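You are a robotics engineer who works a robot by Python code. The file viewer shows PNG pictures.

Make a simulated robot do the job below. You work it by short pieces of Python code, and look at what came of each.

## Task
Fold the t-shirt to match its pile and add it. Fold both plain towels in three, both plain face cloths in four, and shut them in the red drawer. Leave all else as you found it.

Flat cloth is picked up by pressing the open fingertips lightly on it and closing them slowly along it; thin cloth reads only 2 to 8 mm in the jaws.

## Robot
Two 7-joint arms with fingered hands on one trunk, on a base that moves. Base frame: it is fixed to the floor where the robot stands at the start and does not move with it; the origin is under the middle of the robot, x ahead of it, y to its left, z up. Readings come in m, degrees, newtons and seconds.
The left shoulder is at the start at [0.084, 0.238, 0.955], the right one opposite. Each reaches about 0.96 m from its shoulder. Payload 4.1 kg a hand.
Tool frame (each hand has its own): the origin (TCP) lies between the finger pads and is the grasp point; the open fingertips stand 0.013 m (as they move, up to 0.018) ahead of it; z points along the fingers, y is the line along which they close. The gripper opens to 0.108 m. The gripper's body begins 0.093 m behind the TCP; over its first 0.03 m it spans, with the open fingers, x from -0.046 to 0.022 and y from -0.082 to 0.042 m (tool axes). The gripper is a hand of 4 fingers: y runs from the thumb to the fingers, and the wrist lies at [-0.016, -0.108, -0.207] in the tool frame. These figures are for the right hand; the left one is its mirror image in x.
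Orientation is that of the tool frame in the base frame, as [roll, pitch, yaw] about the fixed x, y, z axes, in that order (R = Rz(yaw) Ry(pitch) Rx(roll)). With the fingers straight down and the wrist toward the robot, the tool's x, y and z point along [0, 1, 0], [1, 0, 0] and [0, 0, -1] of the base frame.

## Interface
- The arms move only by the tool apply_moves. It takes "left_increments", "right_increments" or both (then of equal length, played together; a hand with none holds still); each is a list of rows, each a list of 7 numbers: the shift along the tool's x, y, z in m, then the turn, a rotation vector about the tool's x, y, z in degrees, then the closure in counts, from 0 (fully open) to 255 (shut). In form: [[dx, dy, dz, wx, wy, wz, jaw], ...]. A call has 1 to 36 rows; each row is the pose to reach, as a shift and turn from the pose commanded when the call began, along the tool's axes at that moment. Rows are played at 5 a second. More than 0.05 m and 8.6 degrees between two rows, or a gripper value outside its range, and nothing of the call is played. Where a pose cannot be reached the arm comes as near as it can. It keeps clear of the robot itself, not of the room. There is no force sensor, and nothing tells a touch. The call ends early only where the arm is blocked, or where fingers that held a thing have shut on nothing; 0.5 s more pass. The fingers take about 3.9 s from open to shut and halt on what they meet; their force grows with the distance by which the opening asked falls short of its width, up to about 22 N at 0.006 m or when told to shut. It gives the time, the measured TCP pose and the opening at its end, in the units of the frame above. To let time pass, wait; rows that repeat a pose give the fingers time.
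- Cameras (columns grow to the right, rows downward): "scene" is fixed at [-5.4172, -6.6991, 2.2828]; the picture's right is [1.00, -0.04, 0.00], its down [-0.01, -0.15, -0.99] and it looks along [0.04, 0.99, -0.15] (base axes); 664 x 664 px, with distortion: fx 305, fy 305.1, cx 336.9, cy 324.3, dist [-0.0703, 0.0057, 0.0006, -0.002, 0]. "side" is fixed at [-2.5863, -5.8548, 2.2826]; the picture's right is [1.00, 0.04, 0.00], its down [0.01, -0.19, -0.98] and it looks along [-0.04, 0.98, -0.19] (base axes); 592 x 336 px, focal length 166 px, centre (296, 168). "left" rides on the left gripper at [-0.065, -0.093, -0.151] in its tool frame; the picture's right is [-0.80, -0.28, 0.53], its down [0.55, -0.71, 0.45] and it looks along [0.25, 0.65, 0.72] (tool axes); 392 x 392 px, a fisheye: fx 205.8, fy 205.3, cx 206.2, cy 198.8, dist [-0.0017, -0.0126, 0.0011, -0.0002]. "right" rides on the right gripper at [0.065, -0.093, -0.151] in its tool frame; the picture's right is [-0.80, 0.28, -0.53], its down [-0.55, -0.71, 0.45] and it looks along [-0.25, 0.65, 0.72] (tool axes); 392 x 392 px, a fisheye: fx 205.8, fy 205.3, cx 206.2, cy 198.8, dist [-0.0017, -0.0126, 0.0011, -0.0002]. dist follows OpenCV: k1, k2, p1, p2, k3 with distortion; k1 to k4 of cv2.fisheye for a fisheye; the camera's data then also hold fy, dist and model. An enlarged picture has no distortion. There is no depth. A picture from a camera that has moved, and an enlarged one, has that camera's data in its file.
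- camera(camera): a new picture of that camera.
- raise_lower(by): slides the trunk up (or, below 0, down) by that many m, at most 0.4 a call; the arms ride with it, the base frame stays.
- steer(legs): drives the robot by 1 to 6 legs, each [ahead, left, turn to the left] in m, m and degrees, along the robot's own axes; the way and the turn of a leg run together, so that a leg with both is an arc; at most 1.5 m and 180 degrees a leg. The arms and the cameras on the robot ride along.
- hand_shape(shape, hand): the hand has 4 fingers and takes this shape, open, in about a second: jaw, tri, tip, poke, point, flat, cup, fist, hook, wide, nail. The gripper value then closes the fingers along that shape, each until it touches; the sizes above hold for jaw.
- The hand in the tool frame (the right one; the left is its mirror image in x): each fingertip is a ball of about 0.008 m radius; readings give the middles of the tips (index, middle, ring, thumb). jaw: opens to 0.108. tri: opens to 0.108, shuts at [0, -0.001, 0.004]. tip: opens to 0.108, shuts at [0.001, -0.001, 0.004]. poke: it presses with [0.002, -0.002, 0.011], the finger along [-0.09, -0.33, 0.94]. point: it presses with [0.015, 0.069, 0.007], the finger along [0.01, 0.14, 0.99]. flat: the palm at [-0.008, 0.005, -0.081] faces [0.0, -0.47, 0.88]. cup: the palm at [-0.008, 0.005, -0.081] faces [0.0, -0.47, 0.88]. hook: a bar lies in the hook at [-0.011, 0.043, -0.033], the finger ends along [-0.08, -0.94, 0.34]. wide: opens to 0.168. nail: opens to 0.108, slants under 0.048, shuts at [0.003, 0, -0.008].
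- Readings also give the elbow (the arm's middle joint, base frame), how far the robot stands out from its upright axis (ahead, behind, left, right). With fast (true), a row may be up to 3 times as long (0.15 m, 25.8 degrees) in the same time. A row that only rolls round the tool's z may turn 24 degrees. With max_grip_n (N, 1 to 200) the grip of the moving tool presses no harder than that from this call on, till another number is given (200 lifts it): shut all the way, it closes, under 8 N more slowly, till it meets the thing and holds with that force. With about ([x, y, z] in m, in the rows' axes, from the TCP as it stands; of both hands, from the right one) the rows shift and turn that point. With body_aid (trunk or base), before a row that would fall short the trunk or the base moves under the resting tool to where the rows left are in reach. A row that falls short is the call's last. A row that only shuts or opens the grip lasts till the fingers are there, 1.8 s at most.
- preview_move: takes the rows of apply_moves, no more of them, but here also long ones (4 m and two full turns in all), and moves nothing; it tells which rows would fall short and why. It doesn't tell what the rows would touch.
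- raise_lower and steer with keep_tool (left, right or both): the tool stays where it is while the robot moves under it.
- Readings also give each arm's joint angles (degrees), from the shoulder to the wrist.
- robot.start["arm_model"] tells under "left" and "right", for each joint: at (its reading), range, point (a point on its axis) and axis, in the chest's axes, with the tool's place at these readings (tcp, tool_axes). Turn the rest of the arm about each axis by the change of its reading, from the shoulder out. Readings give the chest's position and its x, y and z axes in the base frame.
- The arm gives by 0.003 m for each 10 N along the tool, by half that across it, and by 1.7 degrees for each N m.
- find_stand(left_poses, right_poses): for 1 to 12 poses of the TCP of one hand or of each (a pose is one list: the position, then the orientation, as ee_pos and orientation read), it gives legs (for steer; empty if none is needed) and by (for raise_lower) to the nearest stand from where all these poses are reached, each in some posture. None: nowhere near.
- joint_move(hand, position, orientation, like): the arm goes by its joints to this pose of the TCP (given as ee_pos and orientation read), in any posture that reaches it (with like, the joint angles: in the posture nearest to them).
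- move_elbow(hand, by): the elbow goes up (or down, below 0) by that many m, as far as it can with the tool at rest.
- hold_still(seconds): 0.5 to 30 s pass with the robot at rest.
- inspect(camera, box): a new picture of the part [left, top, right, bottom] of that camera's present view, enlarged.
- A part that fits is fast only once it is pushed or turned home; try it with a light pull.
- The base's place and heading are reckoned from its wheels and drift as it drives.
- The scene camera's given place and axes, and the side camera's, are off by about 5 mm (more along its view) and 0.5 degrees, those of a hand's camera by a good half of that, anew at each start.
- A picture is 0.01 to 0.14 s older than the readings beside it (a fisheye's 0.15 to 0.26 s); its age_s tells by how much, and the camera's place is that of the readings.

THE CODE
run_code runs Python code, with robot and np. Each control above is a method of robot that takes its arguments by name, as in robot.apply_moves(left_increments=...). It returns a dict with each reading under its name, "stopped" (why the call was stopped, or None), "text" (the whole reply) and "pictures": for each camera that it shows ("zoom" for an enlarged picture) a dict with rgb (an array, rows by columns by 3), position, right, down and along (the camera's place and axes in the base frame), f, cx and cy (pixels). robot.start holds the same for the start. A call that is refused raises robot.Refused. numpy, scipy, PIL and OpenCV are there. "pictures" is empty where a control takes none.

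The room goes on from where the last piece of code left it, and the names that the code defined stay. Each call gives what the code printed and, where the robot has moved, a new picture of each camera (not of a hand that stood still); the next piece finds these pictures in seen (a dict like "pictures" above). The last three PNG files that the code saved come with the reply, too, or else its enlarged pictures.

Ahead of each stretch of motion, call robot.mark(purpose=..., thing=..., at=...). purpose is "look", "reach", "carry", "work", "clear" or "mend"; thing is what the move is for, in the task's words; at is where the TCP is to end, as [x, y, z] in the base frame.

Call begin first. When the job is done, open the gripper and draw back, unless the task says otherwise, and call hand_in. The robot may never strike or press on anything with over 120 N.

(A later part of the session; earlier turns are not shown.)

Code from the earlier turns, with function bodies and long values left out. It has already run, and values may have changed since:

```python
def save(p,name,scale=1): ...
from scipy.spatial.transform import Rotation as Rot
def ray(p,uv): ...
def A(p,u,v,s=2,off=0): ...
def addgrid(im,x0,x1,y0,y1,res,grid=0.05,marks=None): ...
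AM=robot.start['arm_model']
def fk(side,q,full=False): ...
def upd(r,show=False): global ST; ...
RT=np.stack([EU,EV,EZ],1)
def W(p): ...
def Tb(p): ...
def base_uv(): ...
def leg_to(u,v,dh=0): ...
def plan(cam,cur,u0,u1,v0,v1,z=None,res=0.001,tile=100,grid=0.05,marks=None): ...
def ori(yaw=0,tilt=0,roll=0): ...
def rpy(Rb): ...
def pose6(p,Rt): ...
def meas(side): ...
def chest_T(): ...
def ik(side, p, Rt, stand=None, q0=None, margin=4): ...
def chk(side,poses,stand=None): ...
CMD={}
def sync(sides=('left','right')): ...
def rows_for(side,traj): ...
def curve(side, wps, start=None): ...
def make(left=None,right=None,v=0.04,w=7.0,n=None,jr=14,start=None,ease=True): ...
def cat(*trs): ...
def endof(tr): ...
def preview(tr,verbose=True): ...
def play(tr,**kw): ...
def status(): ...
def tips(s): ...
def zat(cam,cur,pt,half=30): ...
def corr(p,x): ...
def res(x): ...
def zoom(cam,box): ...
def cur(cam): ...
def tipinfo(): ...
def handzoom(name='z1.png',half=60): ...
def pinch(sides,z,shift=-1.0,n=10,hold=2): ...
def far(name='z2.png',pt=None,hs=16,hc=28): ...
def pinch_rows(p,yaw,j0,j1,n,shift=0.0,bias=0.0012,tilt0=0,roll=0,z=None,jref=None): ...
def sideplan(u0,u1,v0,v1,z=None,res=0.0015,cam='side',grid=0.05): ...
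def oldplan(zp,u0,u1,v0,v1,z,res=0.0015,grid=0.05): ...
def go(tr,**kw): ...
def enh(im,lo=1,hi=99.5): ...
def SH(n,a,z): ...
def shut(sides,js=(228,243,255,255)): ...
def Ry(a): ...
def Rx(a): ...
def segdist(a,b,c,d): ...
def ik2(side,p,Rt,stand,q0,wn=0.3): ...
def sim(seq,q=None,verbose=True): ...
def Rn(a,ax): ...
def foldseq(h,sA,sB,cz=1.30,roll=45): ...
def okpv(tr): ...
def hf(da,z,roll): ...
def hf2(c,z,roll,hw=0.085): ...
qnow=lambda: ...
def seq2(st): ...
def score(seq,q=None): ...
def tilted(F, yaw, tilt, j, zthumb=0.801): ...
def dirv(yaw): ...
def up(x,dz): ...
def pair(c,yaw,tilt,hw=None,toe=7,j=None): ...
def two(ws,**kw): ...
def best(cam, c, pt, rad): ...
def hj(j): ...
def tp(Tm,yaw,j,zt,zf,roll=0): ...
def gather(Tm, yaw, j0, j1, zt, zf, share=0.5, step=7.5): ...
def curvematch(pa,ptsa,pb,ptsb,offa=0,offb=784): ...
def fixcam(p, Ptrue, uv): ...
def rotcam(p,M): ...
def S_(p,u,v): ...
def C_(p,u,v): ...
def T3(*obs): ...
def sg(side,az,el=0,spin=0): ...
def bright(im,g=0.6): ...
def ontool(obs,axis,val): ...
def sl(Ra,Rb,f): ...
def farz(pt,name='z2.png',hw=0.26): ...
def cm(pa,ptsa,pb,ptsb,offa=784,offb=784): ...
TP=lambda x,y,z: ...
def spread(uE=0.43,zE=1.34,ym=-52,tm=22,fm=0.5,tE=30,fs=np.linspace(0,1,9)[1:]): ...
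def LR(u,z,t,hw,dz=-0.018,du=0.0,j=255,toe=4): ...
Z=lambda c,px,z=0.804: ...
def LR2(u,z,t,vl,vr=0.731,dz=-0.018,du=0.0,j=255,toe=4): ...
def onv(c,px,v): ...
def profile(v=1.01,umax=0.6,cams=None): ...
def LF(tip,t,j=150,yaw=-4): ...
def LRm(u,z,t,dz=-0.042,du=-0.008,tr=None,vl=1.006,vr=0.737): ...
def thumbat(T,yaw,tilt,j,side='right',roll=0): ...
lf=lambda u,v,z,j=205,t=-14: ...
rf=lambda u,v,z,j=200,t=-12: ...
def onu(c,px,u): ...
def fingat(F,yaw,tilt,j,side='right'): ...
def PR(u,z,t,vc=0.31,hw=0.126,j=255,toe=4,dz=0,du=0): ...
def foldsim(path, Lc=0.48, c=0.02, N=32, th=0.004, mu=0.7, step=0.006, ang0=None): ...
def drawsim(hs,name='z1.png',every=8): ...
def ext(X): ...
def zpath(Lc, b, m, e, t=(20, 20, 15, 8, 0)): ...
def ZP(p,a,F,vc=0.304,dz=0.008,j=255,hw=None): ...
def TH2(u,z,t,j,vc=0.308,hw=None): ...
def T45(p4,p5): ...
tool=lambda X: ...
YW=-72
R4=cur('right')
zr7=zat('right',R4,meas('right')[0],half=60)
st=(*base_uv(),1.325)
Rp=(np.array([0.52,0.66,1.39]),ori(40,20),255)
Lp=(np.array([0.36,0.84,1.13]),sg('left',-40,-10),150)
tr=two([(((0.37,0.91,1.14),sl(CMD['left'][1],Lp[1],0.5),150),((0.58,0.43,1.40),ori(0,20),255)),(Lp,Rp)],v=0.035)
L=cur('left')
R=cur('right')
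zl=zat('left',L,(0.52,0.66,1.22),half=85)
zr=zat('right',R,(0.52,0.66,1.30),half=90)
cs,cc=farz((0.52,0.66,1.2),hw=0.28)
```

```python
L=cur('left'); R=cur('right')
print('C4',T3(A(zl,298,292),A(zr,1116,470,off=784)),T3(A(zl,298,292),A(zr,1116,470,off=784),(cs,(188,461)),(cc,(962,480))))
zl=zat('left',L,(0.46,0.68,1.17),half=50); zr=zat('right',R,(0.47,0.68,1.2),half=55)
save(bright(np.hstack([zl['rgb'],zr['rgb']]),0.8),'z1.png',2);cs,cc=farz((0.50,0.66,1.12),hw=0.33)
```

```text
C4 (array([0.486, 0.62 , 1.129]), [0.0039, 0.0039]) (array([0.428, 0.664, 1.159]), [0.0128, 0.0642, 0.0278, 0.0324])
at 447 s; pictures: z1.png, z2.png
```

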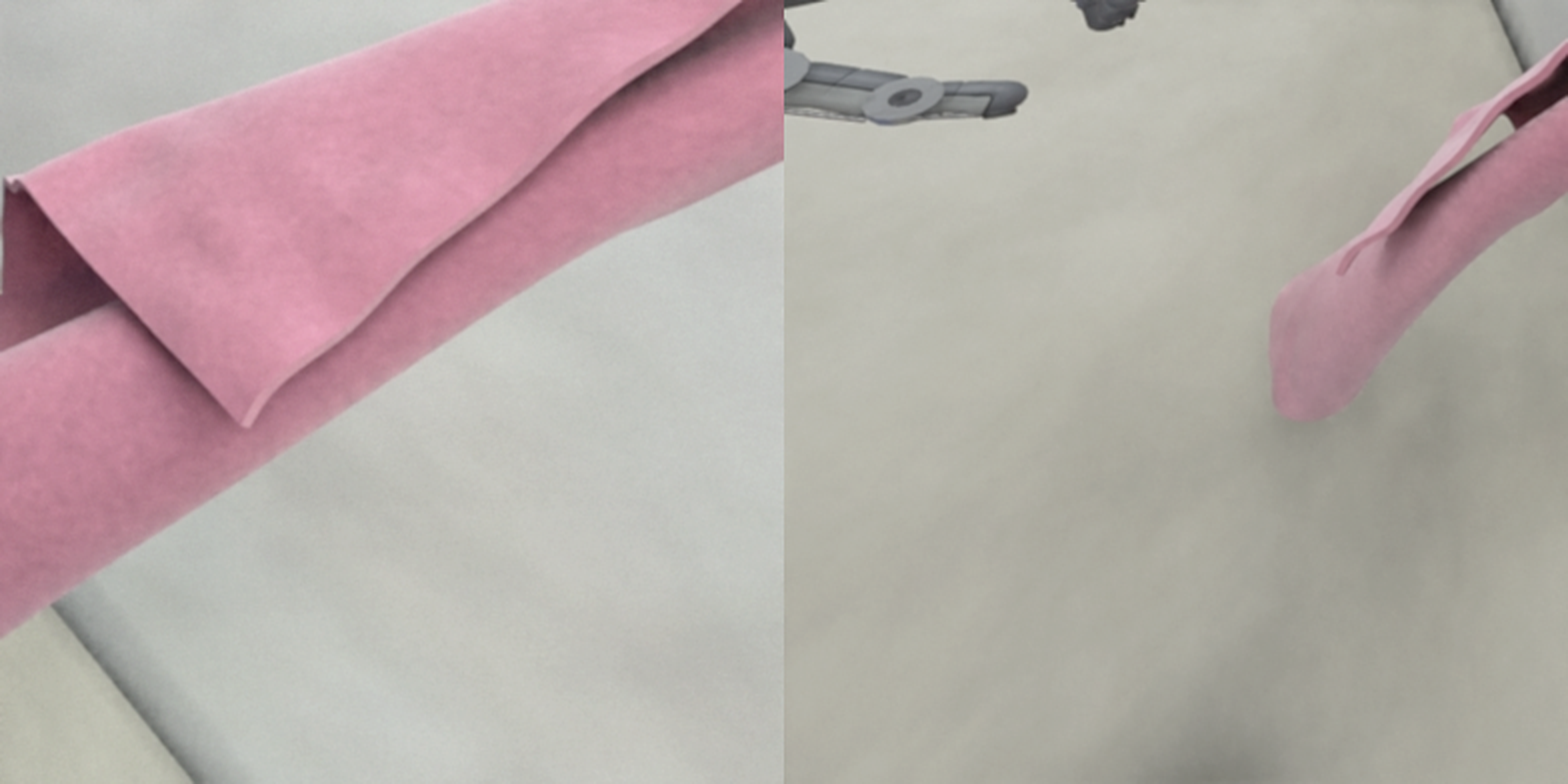

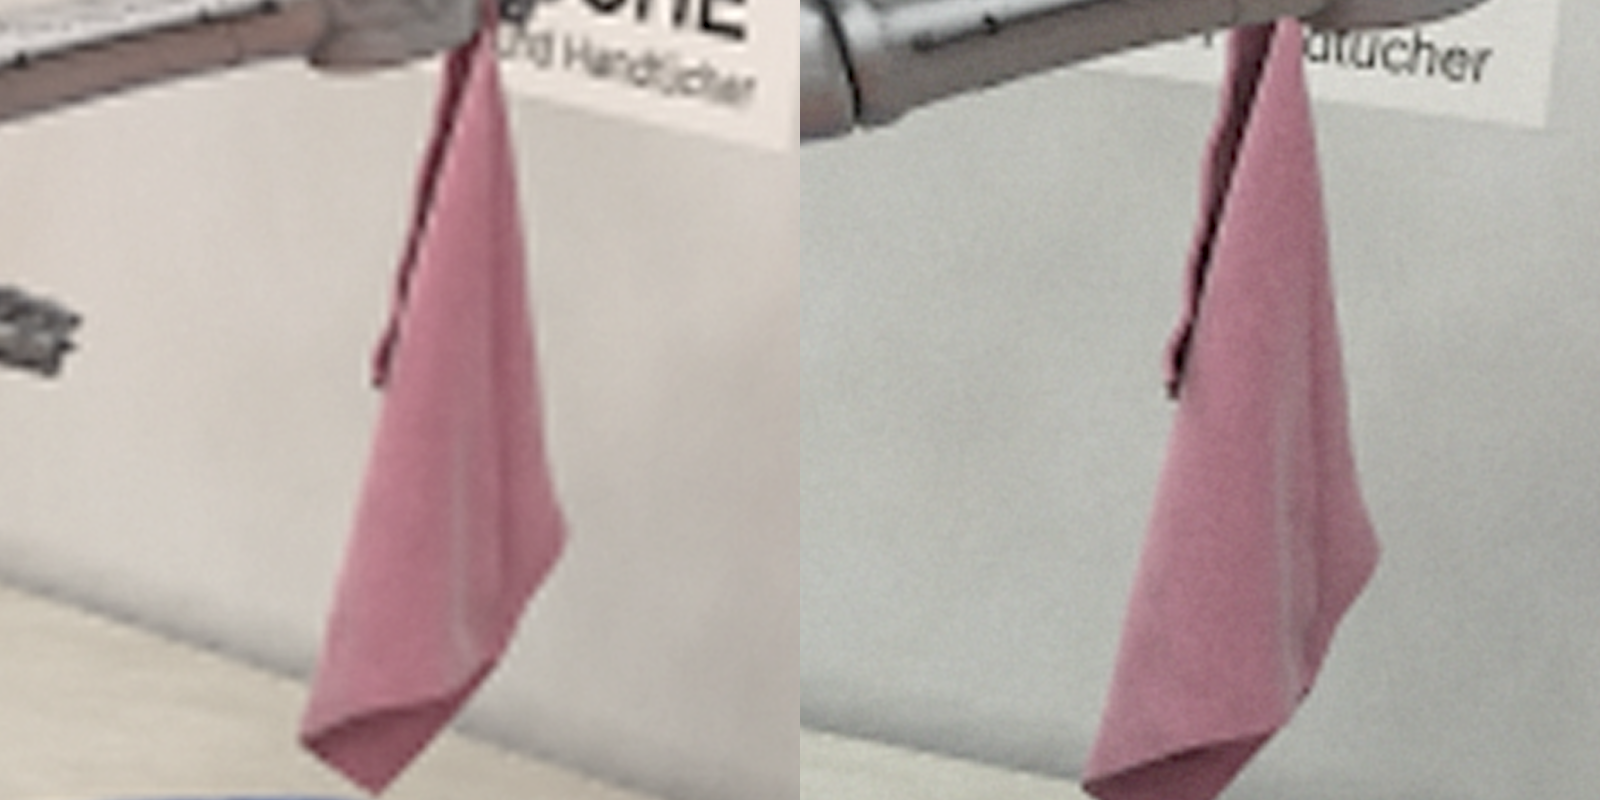

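```python
L=cur('left'); R=cur('right')
zl=zat('left',L,(0.48,0.65,1.17),half=55); zr=zat('right',R,(0.48,0.65,1.2),half=45)
save(bright(np.hstack([zl['rgb'],zr['rgb']]),0.8),'z1.png',2)
print(AM['left']['range'])
q0=qnow()
for P_ in ((0.50,0.66,1.39),(0.45,0.72,1.39),(0.52,0.60,1.39)):
  for yw,az in ((-50,0),(-65,-15),(-80,-30)):
    q=q0
    for f in (0.33,0.66): w,q=sim([(st,None,(np.array(P_),ori(40+(yw-40)*f,20),255))],q=q,verbose=False)
    print(P_,yw,az,end=''); sim([(st,(np.array(P_)+[-0.03,0.02,-0.25],sg('left',az,-5),150),(np.array(P_),ori(yw,20),255))],q=q)
```

```text
[[-66.0, 170.0], [-23.0, 147.0], [-147.0, 147.0], [2.0, 144.0], [-164.0, 164.0], [-115.0, 115.0], [-172.0, 172.0]]
(0.5, 0.66, 1.39) -50 0 L e0.000 [ 42 -10 -48  69 -61 -98 168] elb[0.09 0.84 1.05] R e0.000 [ 116   31  -91   83   70 -111  115] elb[0.2  0.48 1.53] d=0.32
(0.5, 0.66, 1.39) -65 -15 L e0.000 [ 39   0 -53  83 -53 -89 165] elb[0.09 0.91 1.04] R e0.000 [ 123   23 -104   70   86 -111  122] elb[0.19 0.55 1.55] d=0.32
(0.5, 0.66, 1.39) -80 -30 L e0.000 [ 35   7 -52  93 -48 -74 161] elb[0.08 0.96 1.02] R e0.000 [ 127    9 -124   48  106 -111  120] elb[0.17 0.63 1.54] d=0.32
(0.45, 0.72, 1.39) -50 0 L e0.000 [  35   -1  -52   87  -61 -104  162] elb[0.07 0.91 1.02] R e0.000 [ 123   26  -95   86   81 -111  124] elb[0.18 0.53 1.56] d=0.32
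(0.45, 0.72, 1.39) -65 -15 L e0.000 [ 31   6 -53  99 -56 -91 159] elb[0.06 0.96 1.  ] R e0.000 [ 130   17 -107   72   97 -111  128] elb[0.16 0.59 1.58] d=0.32
(0.45, 0.72, 1.39) -80 -30 L e0.000 [ 27  13 -51 107 -49 -75 156] elb[0.04 1.01 1.  ] R e0.000 [ 134    4 -128   52  118 -111  125] elb[0.13 0.67 1.56] d=0.32
(0.52, 0.6, 1.39) -50 0 L e0.012 [ 46 -19 -41  56 -66 -93 168] elb[0.09 0.79 1.08] R e0.000 [ 110   37  -87   85   63 -111  110] elb[0.21 0.44 1.51] d=0.32
(0.52, 0.6, 1.39) -65 -15 L e0.000 [ 43  -9 -50  69 -57 -86 168] elb[0.1  0.85 1.06] R e0.000 [ 119   30 -101   73   79 -111  119] elb[0.2  0.5  1.54] d=0.32
(0.52, 0.6, 1.39) -80 -30 L e0.000 [ 41   1 -54  81 -48 -75 165] elb[0.11 0.91 1.04] R e0.000 [ 123   18 -118   54   97 -111  120] elb[0.19 0.57 1.54] d=0.32
at 451 s; pictures: z1.png
```

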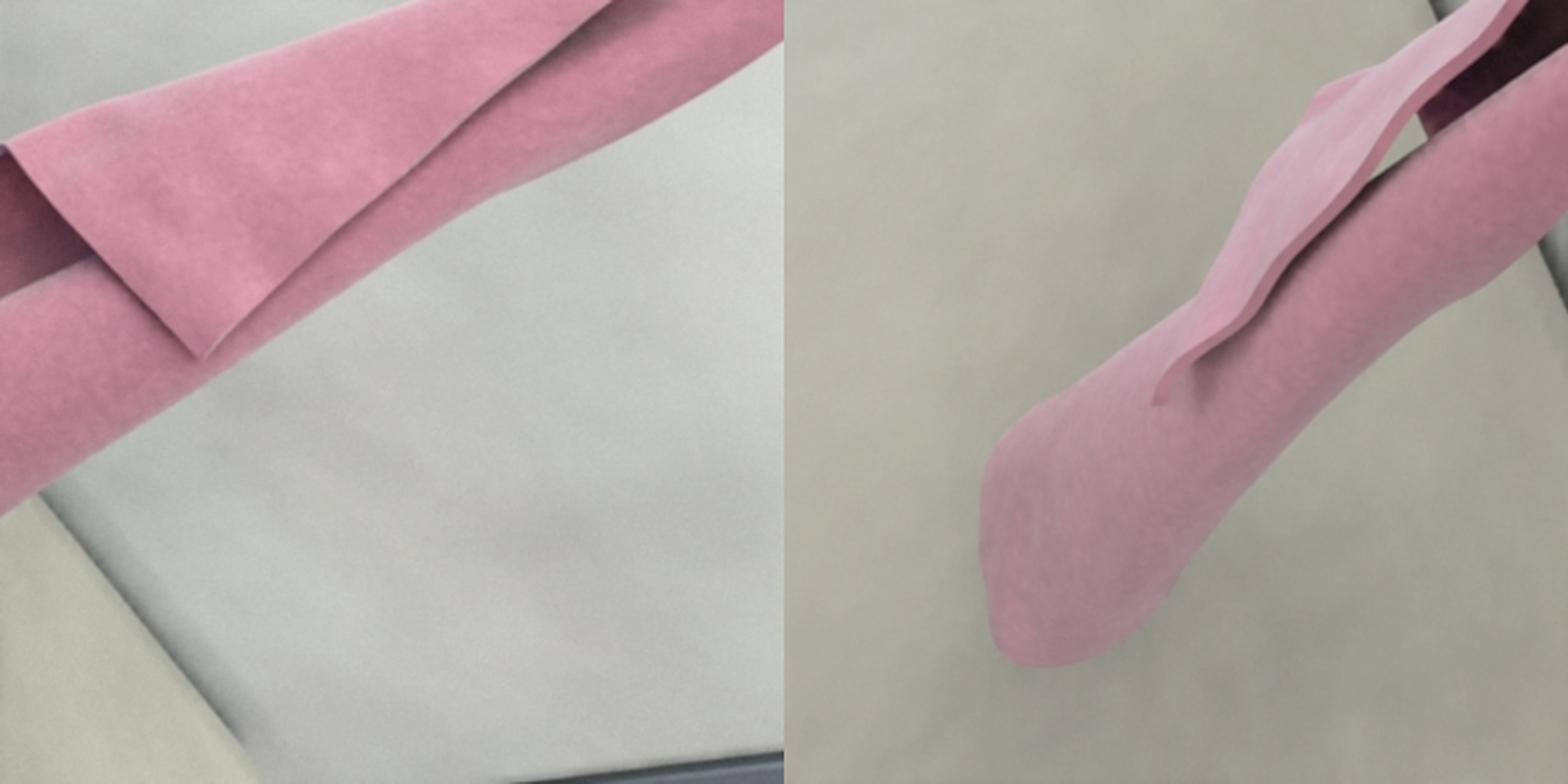

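```python
print('C4',T3(A(zl,203,360),A(zr,1160,405,off=784)))
cm(zl,[(330,238),(450,132),(600,10)],zr,[(1160,400),(1185,355),(1240,320),(1280,260),(1345,195),(1420,90),(1510,5)],offa=0,offb=784)
cm(zl,[(150,303),(100,248),(50,192),(10,145)],zr,[(1155,400),(1165,350),(1200,295),(1250,180),(1310,110),(1320,88),(1370,68)],offa=0,offb=784)
RY=lambda s:Rot.from_euler('y',s,degrees=True).as_matrix()
for P_ in ((0.50,0.70,1.385),(0.46,0.72,1.385)):
  for yw,s,t in ((-65,20,20),(-80,20,15),(-80,30,15),(-90,30,10)):
    q=q0
    for f in (0.33,0.66): w,q=sim([(st,None,(np.array(P_),ori(40+(yw-40)*f,t)@RY(s*f),255))],q=q,verbose=False)
    print(P_,yw,s,t,end=''); sim([(st,None,(np.array(P_),ori(yw,t)@RY(s),255))],q=q)
```

```text
C4 (array([0.457, 0.64 , 1.137]), [0.0003, 0.0003])
(330, 238) [1276.  265.] [0.475 0.651 1.205] [0.0, 0.0] 
(450, 132) [1384.  140.] [0.488 0.659 1.263] [0.0, 0.0] 
(600, 10) [1510.    5.] [0.499 0.666 1.326] [0.0019, 0.0019] 
(150, 303) [1188.  314.] [0.472 0.66  1.131] [0.0001, 0.0001] 
(100, 248) [1228.  231.] [0.492 0.679 1.123] [0.0001, 0.0001] 
(50, 192) [1276.  150.] [0.519 0.7   1.114] [0.0001, 0.0001] 
(10, 145) [1332.   83.] [0.553 0.718 1.103] [0.0, 0.0] 
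(0.5, 0.7, 1.385) -65 20 20 R e0.000 [ 116   28  -92   86   69 -111  140] elb[0.21 0.5  1.53]
(0.5, 0.7, 1.385) -80 20 15 R e0.000 [ 122   22 -100   73   85 -111  147] elb[0.19 0.56 1.55]
(0.5, 0.7, 1.385) -80 30 15 R e0.000 [ 119   26  -96   84   76 -111  157] elb[0.2  0.52 1.54]
(0.5, 0.7, 1.385) -90 30 10 R e0.000 [ 122   22 -100   75   86 -111  162] elb[0.19 0.55 1.55]
(0.46, 0.72, 1.385) -65 20 20 R e0.000 [ 122   28  -95   92   77 -111  147] elb[0.19 0.52 1.56]
(0.46, 0.72, 1.385) -80 20 15 R e0.000 [ 127   22 -102   80   92 -111  153] elb[0.17 0.56 1.57]
(0.46, 0.72, 1.385) -80 30 15 R e0.000 [ 124   25  -99   90   83 -111  164] elb[0.18 0.53 1.57]
(0.46, 0.72, 1.385) -90 30 10 R e0.000 [ 131   21 -108   81   98 -105  168] elb[0.15 0.57 1.59]
at 451 s; pictures: none, as the robot has not moved
```

```python
robot.mark(purpose='reach',thing='pink towel',at=[float(x) for x in W((0.49,0.745,1.15))])
Rp=(np.array([0.52,0.69,1.39]),ori(-32,20),255); Lp=(np.array([0.405,0.775,1.17]),sg('left',-22,-14),170)
sim([(st,Lp,Rp)],q=qnow())
tr=two([(Lp,Rp)],v=0.02,w=4.5)
go(tr)
```

```text
L e0.000 [ 32  13 -51 115 -42 -95 144] elb[0.07 1.   1.01] R e0.000 [114  34 -89  87  63 -99 105] elb[0.21 0.46 1.52] d=0.33
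left t=455 [0.4044 0.7761 1.1711] err [-0.0006  0.0011  0.0011] 0.4deg gap 0.0364 q [ 31.  12. -50. 115. -43. -94. 142.] elb [0.06 1.   1.01]
right t=455 [0.5191 0.6913 1.3912] err [-0.0009  0.0013  0.0012] 0.1deg gap 0.0 q [ 112.   34.  -84.   88.   60. -102.  103.] elb [0.21 0.46 1.51]
at 455 s; pictures: scene, right, left, side
```

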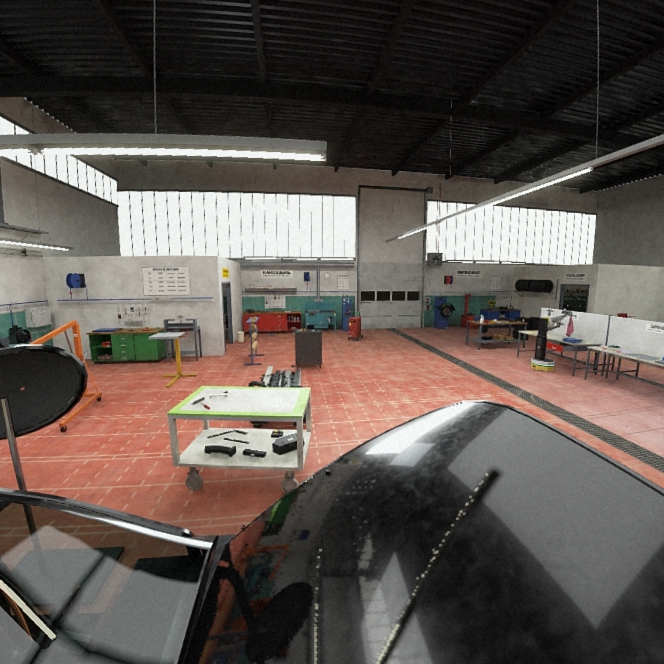

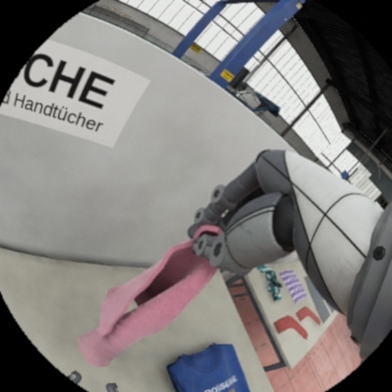

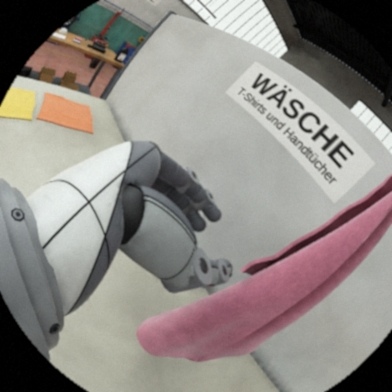

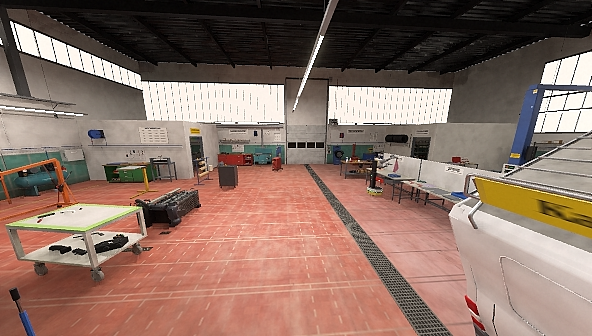

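```python
L=cur('left'); R=cur('right')
zl=zat('left',L,(0.485,0.735,1.16),half=60); zr=zat('right',R,(0.48,0.73,1.17),half=50)
save(bright(np.hstack([zl['rgb'],zr['rgb']]),0.8),'z1.png',2)
```

```text
at 458 s; pictures: z1.png
```

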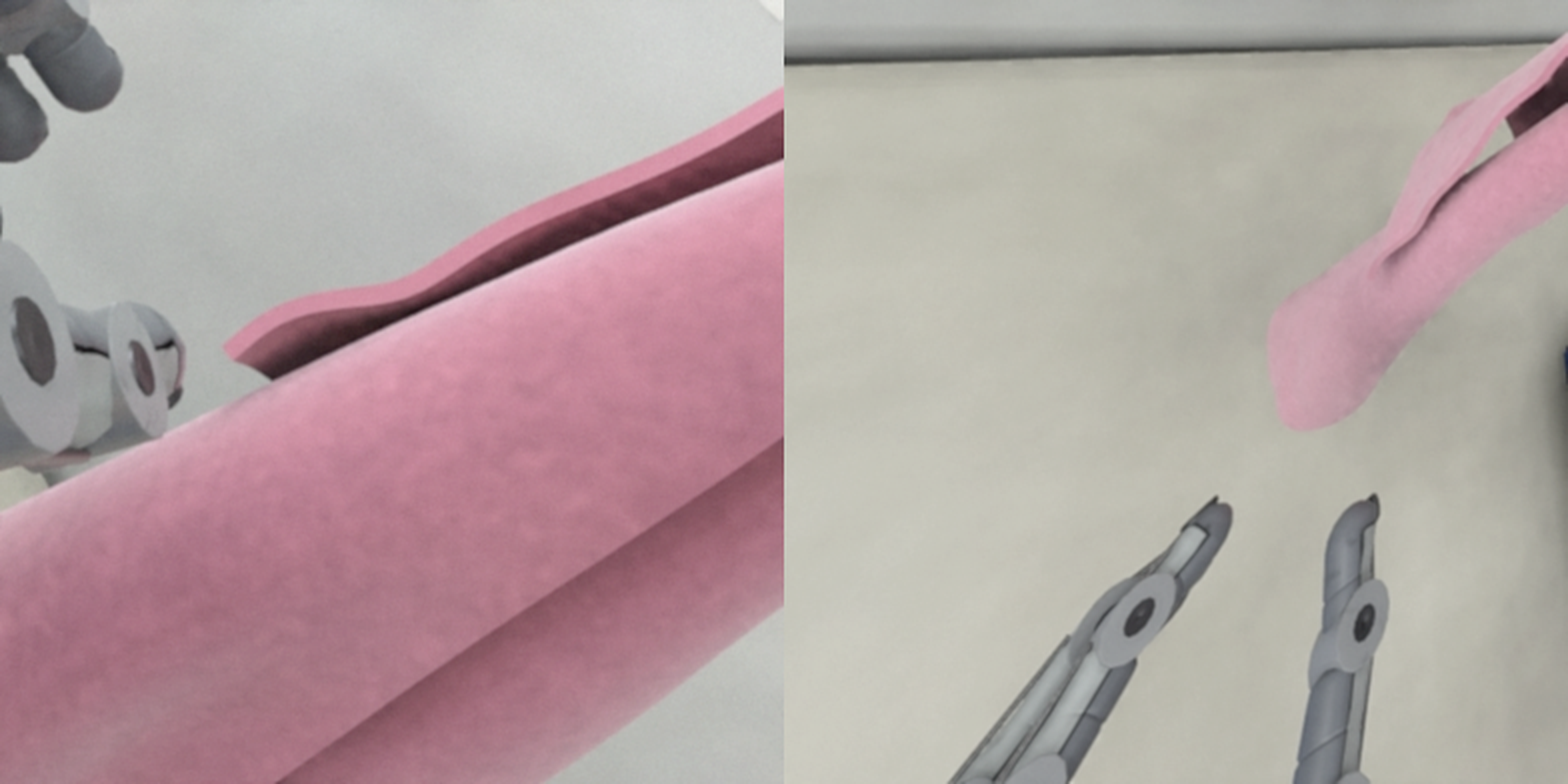

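```python
L=cur('left'); R=cur('right')
zl=zat('left',L,(0.485,0.735,1.16),half=50); zr=zat('right',R,(0.485,0.735,1.17),half=30)
g=lambda im:np.clip((im.astype(float)-im.mean())*1.8+120,0,255).astype(np.uint8)
save(np.hstack([bright(zl['rgb'],0.8),g(zr['rgb'])]),'z1.png',2); cs,cc=farz((0.50,0.72,1.14),hw=0.25)
```

```text
at 460 s; pictures: z1.png, z2.png
```

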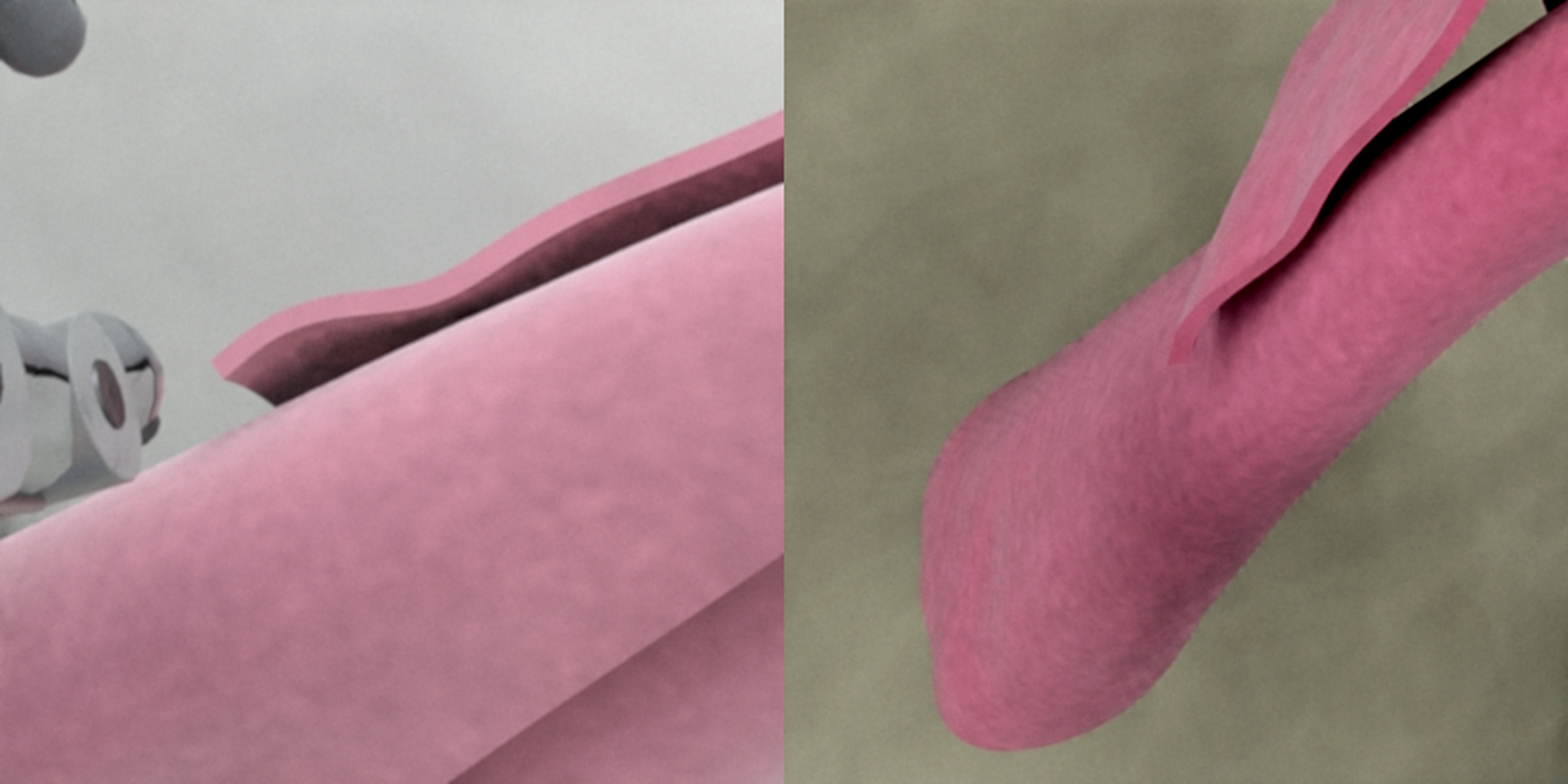

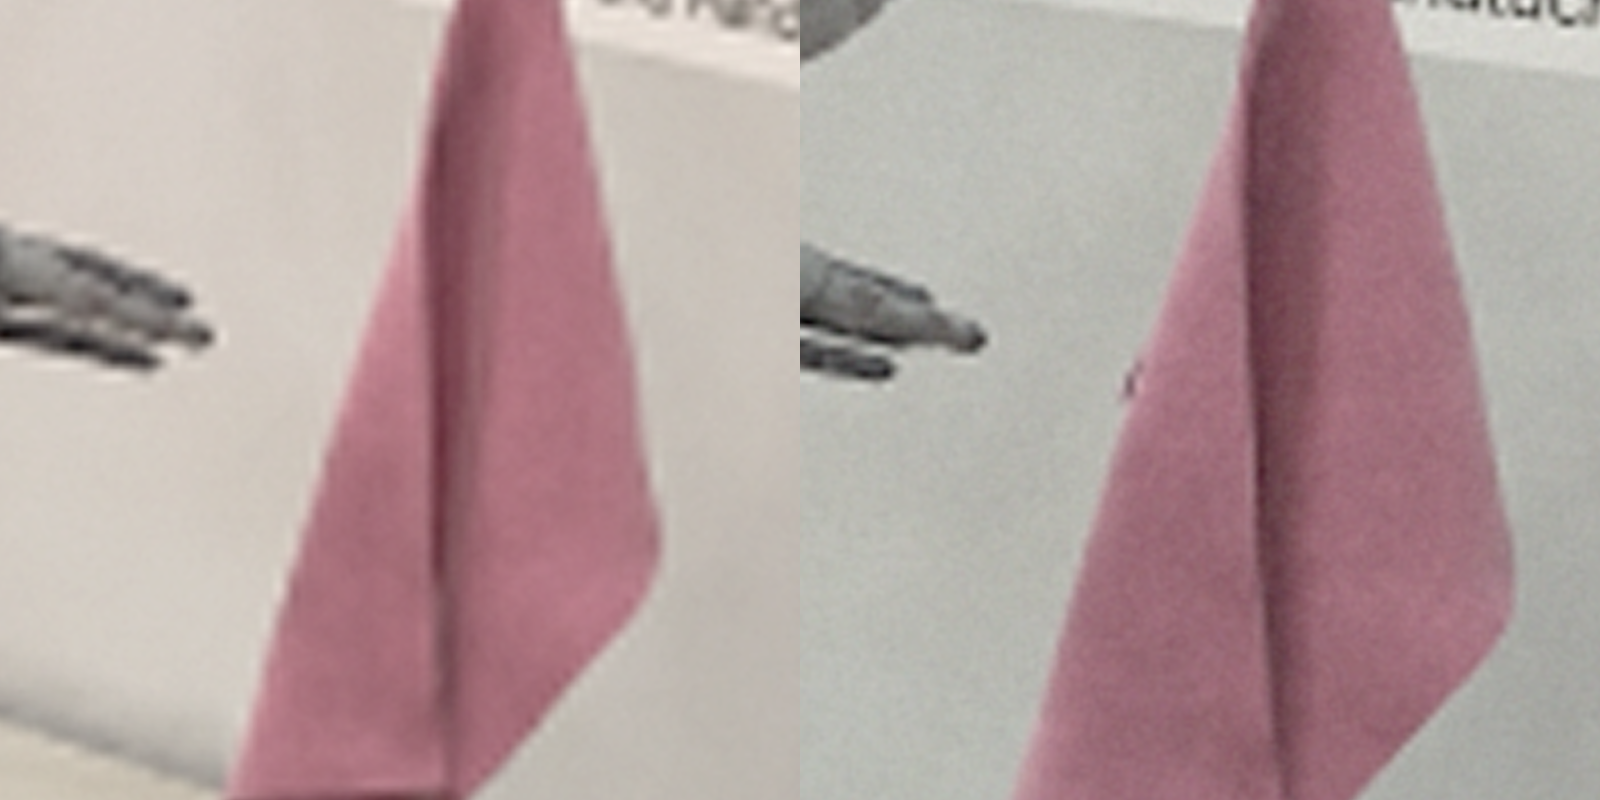

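```python
pL,RL=meas('left'); tool=lambda X:(RL.T@(np.array(X)-pL)).round(3)
X,e=T3(A(zl,219,370),A(zr,1180,362,off=784)); print('C4',X,e,tool(X))
cm(zl,[(290,314),(350,304),(420,296),(480,264),(560,216),(680,168)],zr,[(1180,362),(1195,320),(1220,290),(1280,250),(1320,190),(1370,128),(1430,70),(1475,5)],offa=0,offb=784)
print('long edge'); cm(zl,[(250,388),(275,404)],zr,[(1170,358),(1185,300),(1210,245),(1250,160),(1300,45)],offa=0,offb=784)
# body outline seen by the left camera, at several depths along the tool's z
def ont(obs,val):
    o,d=ray(*obs); o=RL.T@(Tb(o)-pL); d=RL.T@RT.T@d; return (o+d*(val-o[2])/d[2]).round(3)
for px in ((275,406),(400,348)): print([ont(A(zl,*px),z) for z in (0.08,0.10,0.12)])
print('near side of body (scene)',[tool(onv(cc,(1135,385),v)) for v in (0.70,0.72,0.74)],[tool(onv(cs,(345,385),v)) for v in (0.70,0.72,0.74)])
print('body outline from above',[tool(Z(*A(zr,*p,off=784),1.15)) for p in ((1220,330),(1250,400),(1290,430),(1340,455))])
```

```text
C4 [0.483 0.742 1.135] [0.0009, 0.0009] [ 0.015 -0.002  0.092]
(290, 314) [1206.  307.] [0.49  0.743 1.152] [0.0, 0.0] [-0.003  0.001  0.093]
(350, 304) [1243.  275.] [0.492 0.738 1.163] [0.0001, 0.0001] [-0.014 -0.003  0.095]
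(420, 296) [1289.  236.] [0.495 0.732 1.174] [0.0, 0.0] [-0.026 -0.007  0.097]
(480, 264) [1313.  201.] [0.498 0.731 1.186] [0.0, 0.0] [-0.039 -0.007  0.097]
(560, 216) [1342.  163.] [0.5   0.73  1.203] [0.0, 0.0] [-0.056 -0.007  0.096]
(680, 168) [1395.  104.] [0.504 0.725 1.224] [0.0001, 0.0001] [-0.078 -0.009  0.096]
long edge
(250, 388) [1218.  229.] [0.509 0.735 1.124] [0.0, 0.0] [0.019 0.001 0.12 ]
(275, 404) [1244.  173.] [0.521 0.729 1.121] [0.0, 0.0] [0.019 0.    0.134]
[array([ 0.004, -0.017,  0.08 ]), array([ 0.01 , -0.011,  0.1  ]), array([ 0.015, -0.005,  0.12 ])]
[array([-0.021, -0.019,  0.08 ]), array([-0.018, -0.013,  0.1  ]), array([-0.014, -0.006,  0.12 ])]
near side of body (scene) [array([ 0.004, -0.057,  0.064]), array([ 0.005, -0.03 ,  0.078]), array([ 0.005, -0.004,  0.09 ])] [array([ 0.001, -0.052,  0.077]), array([ 0.003, -0.028,  0.083]), array([ 0.005, -0.004,  0.089])]
body outline from above [array([-0.   , -0.004,  0.091]), array([ 0.002, -0.015,  0.08 ]), array([ 0.003, -0.027,  0.076]), array([ 0.004, -0.039,  0.072])]
at 460 s; pictures: none, as the robot has not moved
```

```python
def thR(T,R_,j,side):
    xo=-0.007*(1-j/255)*(1 if side=='right' else -1); return (np.array(T)-R_@[xo,-hj(j),0.003],R_,j)
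Rg=sg('left',-35,-12); tw=lambda t:pL+RL@np.array(t)
wl=[thR(tw((-0.005,-0.006,0.06)),Rg,185,'left'),thR(tw((-0.005,-0.0095,0.092)),Rg,188,'left'),thR(tw((-0.005,-0.004,0.106)),Rg,192,'left'),thR(tw((-0.005,0.001,0.117)),Rg,198,'left')]
t1=make(left=wl[:1],v=0.016,ease=False); t2=make(left=wl[1:],v=0.007,start=endof(t1),ease=False)
go(cat(t1,t2))
L=cur('left'); R=cur('right')
zl=zat('left',L,meas('left')[0],half=50); zr=zat('right',R,meas('left')[0],half=30)
save(np.hstack([bright(zl['rgb'],0.8),g(zr['rgb'])]),'z1.png',2)
```

```text
left t=463 [0.5201 0.7527 1.1518] err [-0.0005  0.001   0.0012] 0.1deg gap 0.0234 q [ 38.  17. -46.  98. -31. -68. 149.] elb [0.1  1.03 1.04]
right t=463 [0.5193 0.6912 1.3911] err [-0.0007  0.0012  0.0011] 0.1deg gap 0.0 q [ 112.   34.  -84.   88.   60. -102.  103.] elb [0.21 0.46 1.51]
at 463 s; pictures: scene, left, side, z1.png
```

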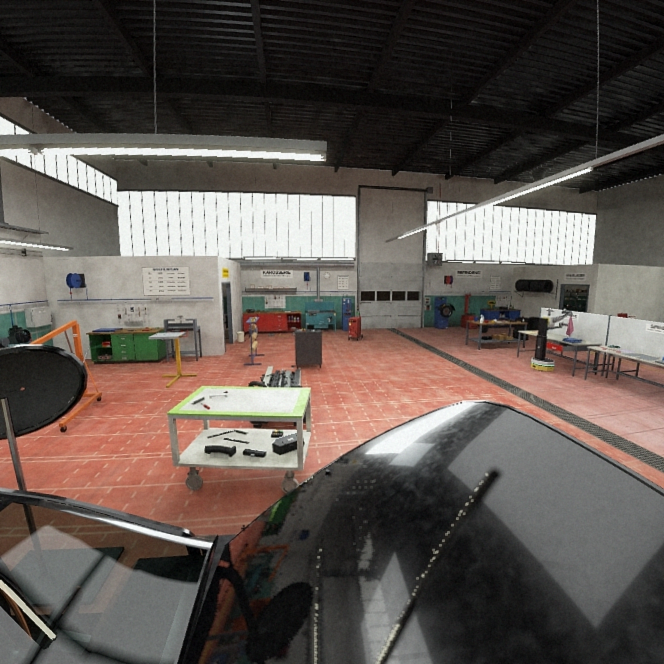

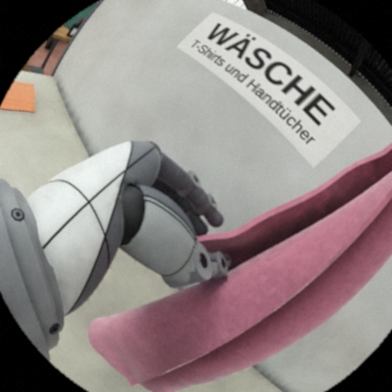

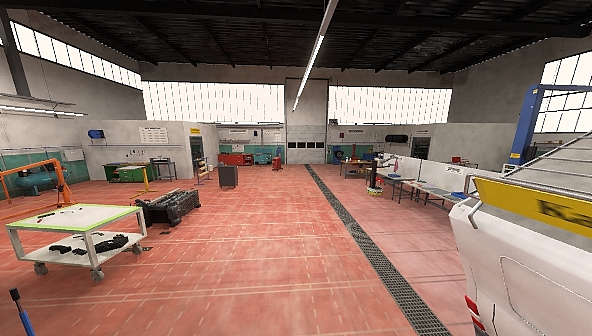

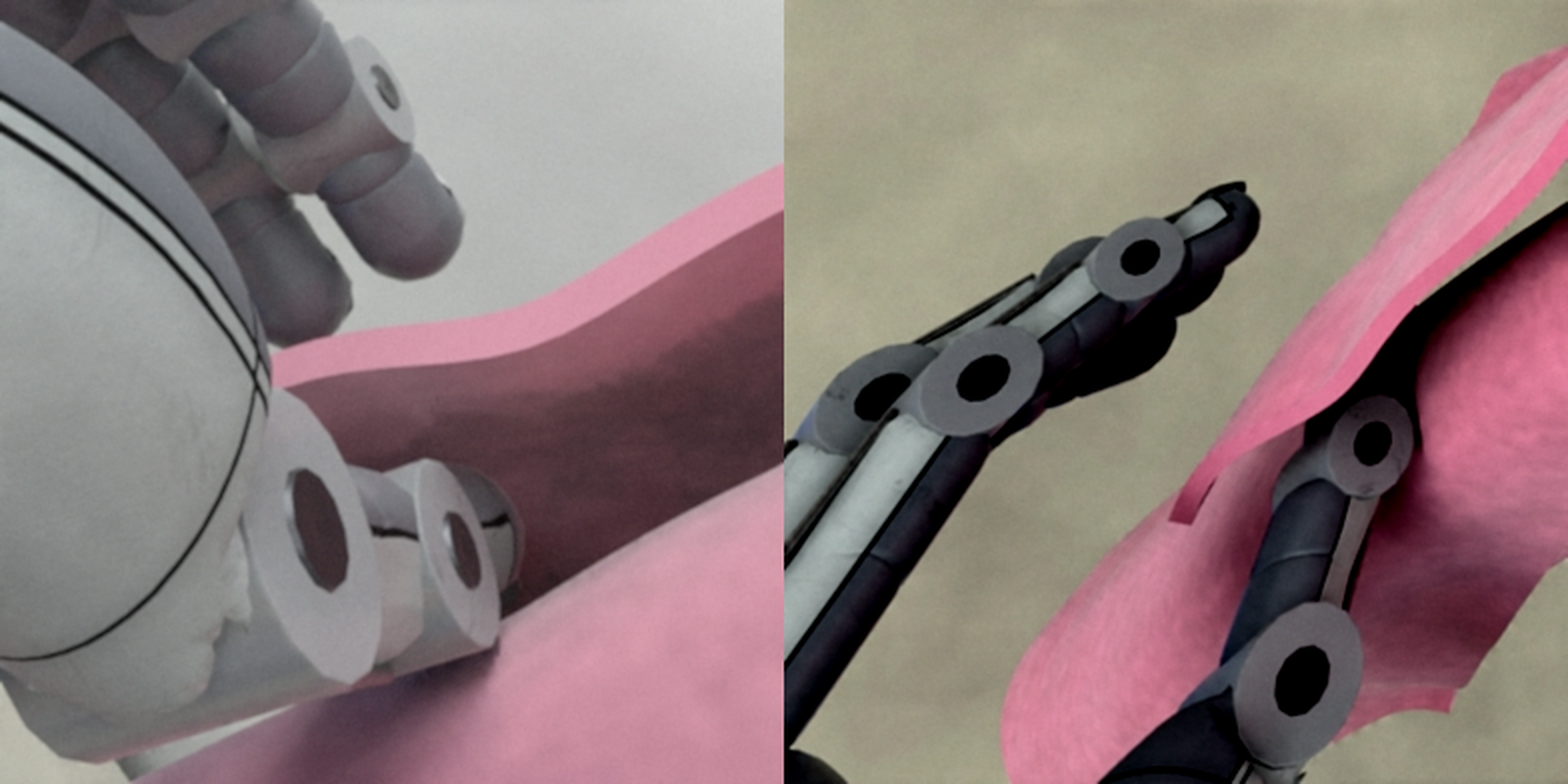

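```python
tr=make(left=[thR(tw((-0.005,0.002,0.1165)),Rg,228,'left'),thR(tw((-0.005,0.003,0.116)),Rg,255,'left')],v=0.005,jr=13,ease=False)
tr={s:x+[x[-1]]*4 for s,x in tr.items()}
go(tr); tipinfo()
L=cur('left'); R=cur('right')
zl=zat('left',L,meas('left')[0],half=50); zr=zat('right',R,meas('left')[0],half=30)
save(np.hstack([bright(zl['rgb'],0.8),g(zr['rgb'])]),'z1.png',2)
print(np.linalg.norm(meas('left')[0]-meas('right')[0]))
```

```text
left t=468 [0.5121 0.7452 1.1502] err [-0.0011  0.0009  0.0009] 0.1deg gap 0.0 q [ 37.  16. -46.  99. -32. -69. 148.] elb [0.1  1.02 1.04]
right t=468 [0.5192 0.6912 1.3911] err [-0.0008  0.0012  0.0011] 0.1deg gap 0.0 q [ 112.   34.  -84.   88.   60. -102.  103.] elb [0.21 0.46 1.51]
left tips z [1.1503 1.1315 1.1145 1.1416] tool [ 0.0043  0.0051  0.0051  0.0053  0.0003 -0.0002 -0.0101  0.0049]
right tips z [1.3811 1.382  1.3838 1.3801] tool [ 0.008   0.005   0.0064  0.0035  0.001  -0.0004 -0.0028  0.0022]
0.24697785325814148
at 469 s; pictures: scene, left, side, z1.png
```

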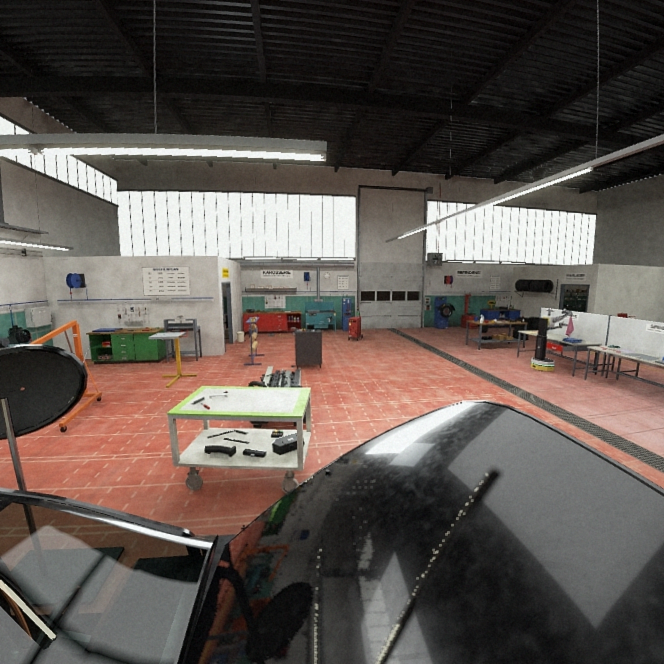

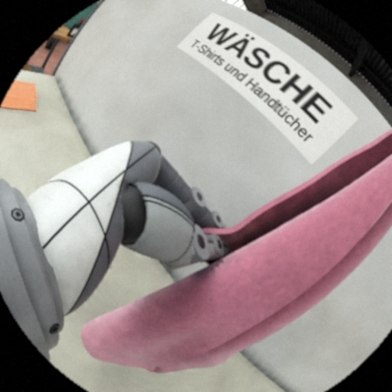

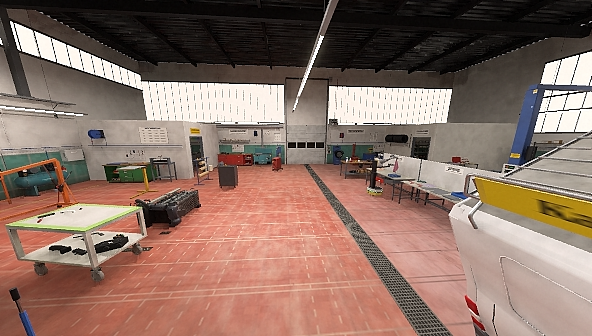

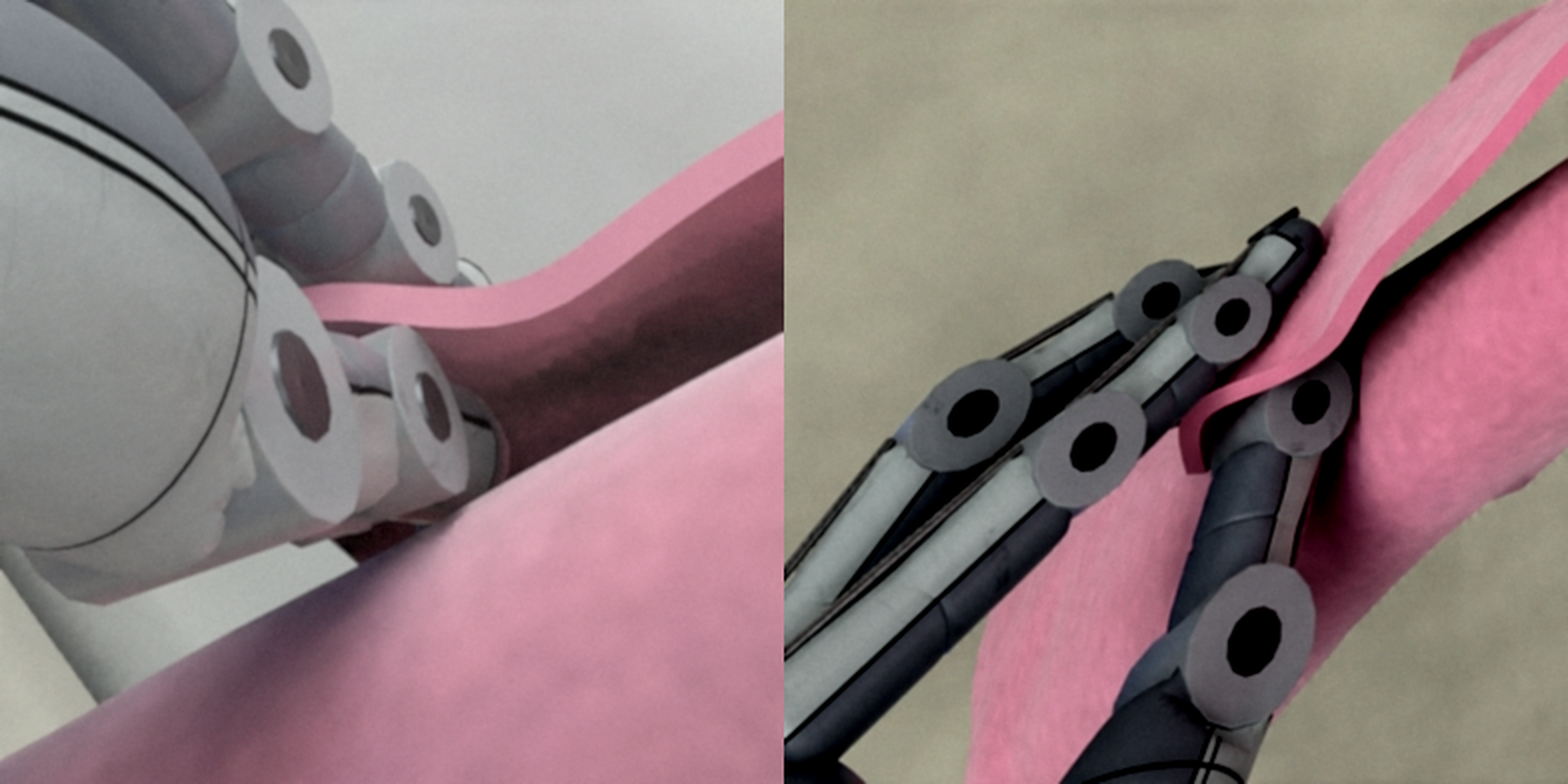

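```python
robot.mark(purpose='work',thing='pink towel',at=[float(x) for x in W((0.44,0.72,1.335))])
ws=[((np.array([0.49,0.80,1.185]),sl(Rg,ori(-60,43),0.55),255),(np.array([0.505,0.672,1.385]),ori(-24,24),255)),
    ((np.array([0.465,0.838,1.25]),ori(-55,43),255),(np.array([0.48,0.635,1.37]),ori(-12,30)@RY(7),255)),
    ((np.array([0.44,0.843,1.335]),ori(-4,38),255),(np.array([0.44,0.601,1.335]),ori(4,38)@RY(15),255))]
tr=two(ws,v=0.025,w=6)
print([round(np.linalg.norm(x[0]-y[0]),3) for x,y in zip(tr['left'],tr['right'])])
go(tr); tipinfo(); handzoom(half=60); cs,cc=farz((0.44,0.72,1.10),hw=0.35)
```

```text
[np.float64(0.247), np.float64(0.247), np.float64(0.247), np.float64(0.247), np.float64(0.246), np.float64(0.245), np.float64(0.244), np.float64(0.243), np.float64(0.241), np.float64(0.24), np.float64(0.239), np.float64(0.238), np.float64(0.238), np.float64(0.237), np.float64(0.237), np.float64(0.236), np.float64(0.236), np.float64(0.237), np.float64(0.237), np.float64(0.237), np.float64(0.236), np.float64(0.235), np.float64(0.234), np.float64(0.234), np.float64(0.234), np.float64(0.234), np.float64(0.235), np.float64(0.236), np.float64(0.238), np.float64(0.24), np.float64(0.241), np.float64(0.242)]
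left t=476 [0.4392 0.8435 1.3357] err [-0.0008  0.0005  0.0007] 0.2deg gap 0.0 q [ 124.   64. -123.  130.   18.  -63.  124.] elb [0.1  1.16 1.57]
right t=476 [0.4393 0.6012 1.3369] err [-0.0007  0.0002  0.0019] 0.2deg gap 0.0 q [ 87.  73. -82. 131.  16. -57. 107.] elb [0.11 0.2  1.42]
left tips z [1.3264 1.3257 1.3273 1.3185] tool [ 0.0043  0.0051  0.0048  0.0062  0.0002  0.0006 -0.0086  0.0049]
right tips z [1.3323 1.3278 1.3227 1.3261] tool [ 0.008   0.005   0.0064  0.0035  0.0011  0.0014 -0.0024  0.0023]
at 477 s; pictures: scene, right, left, side, z1.png, z2.png
```

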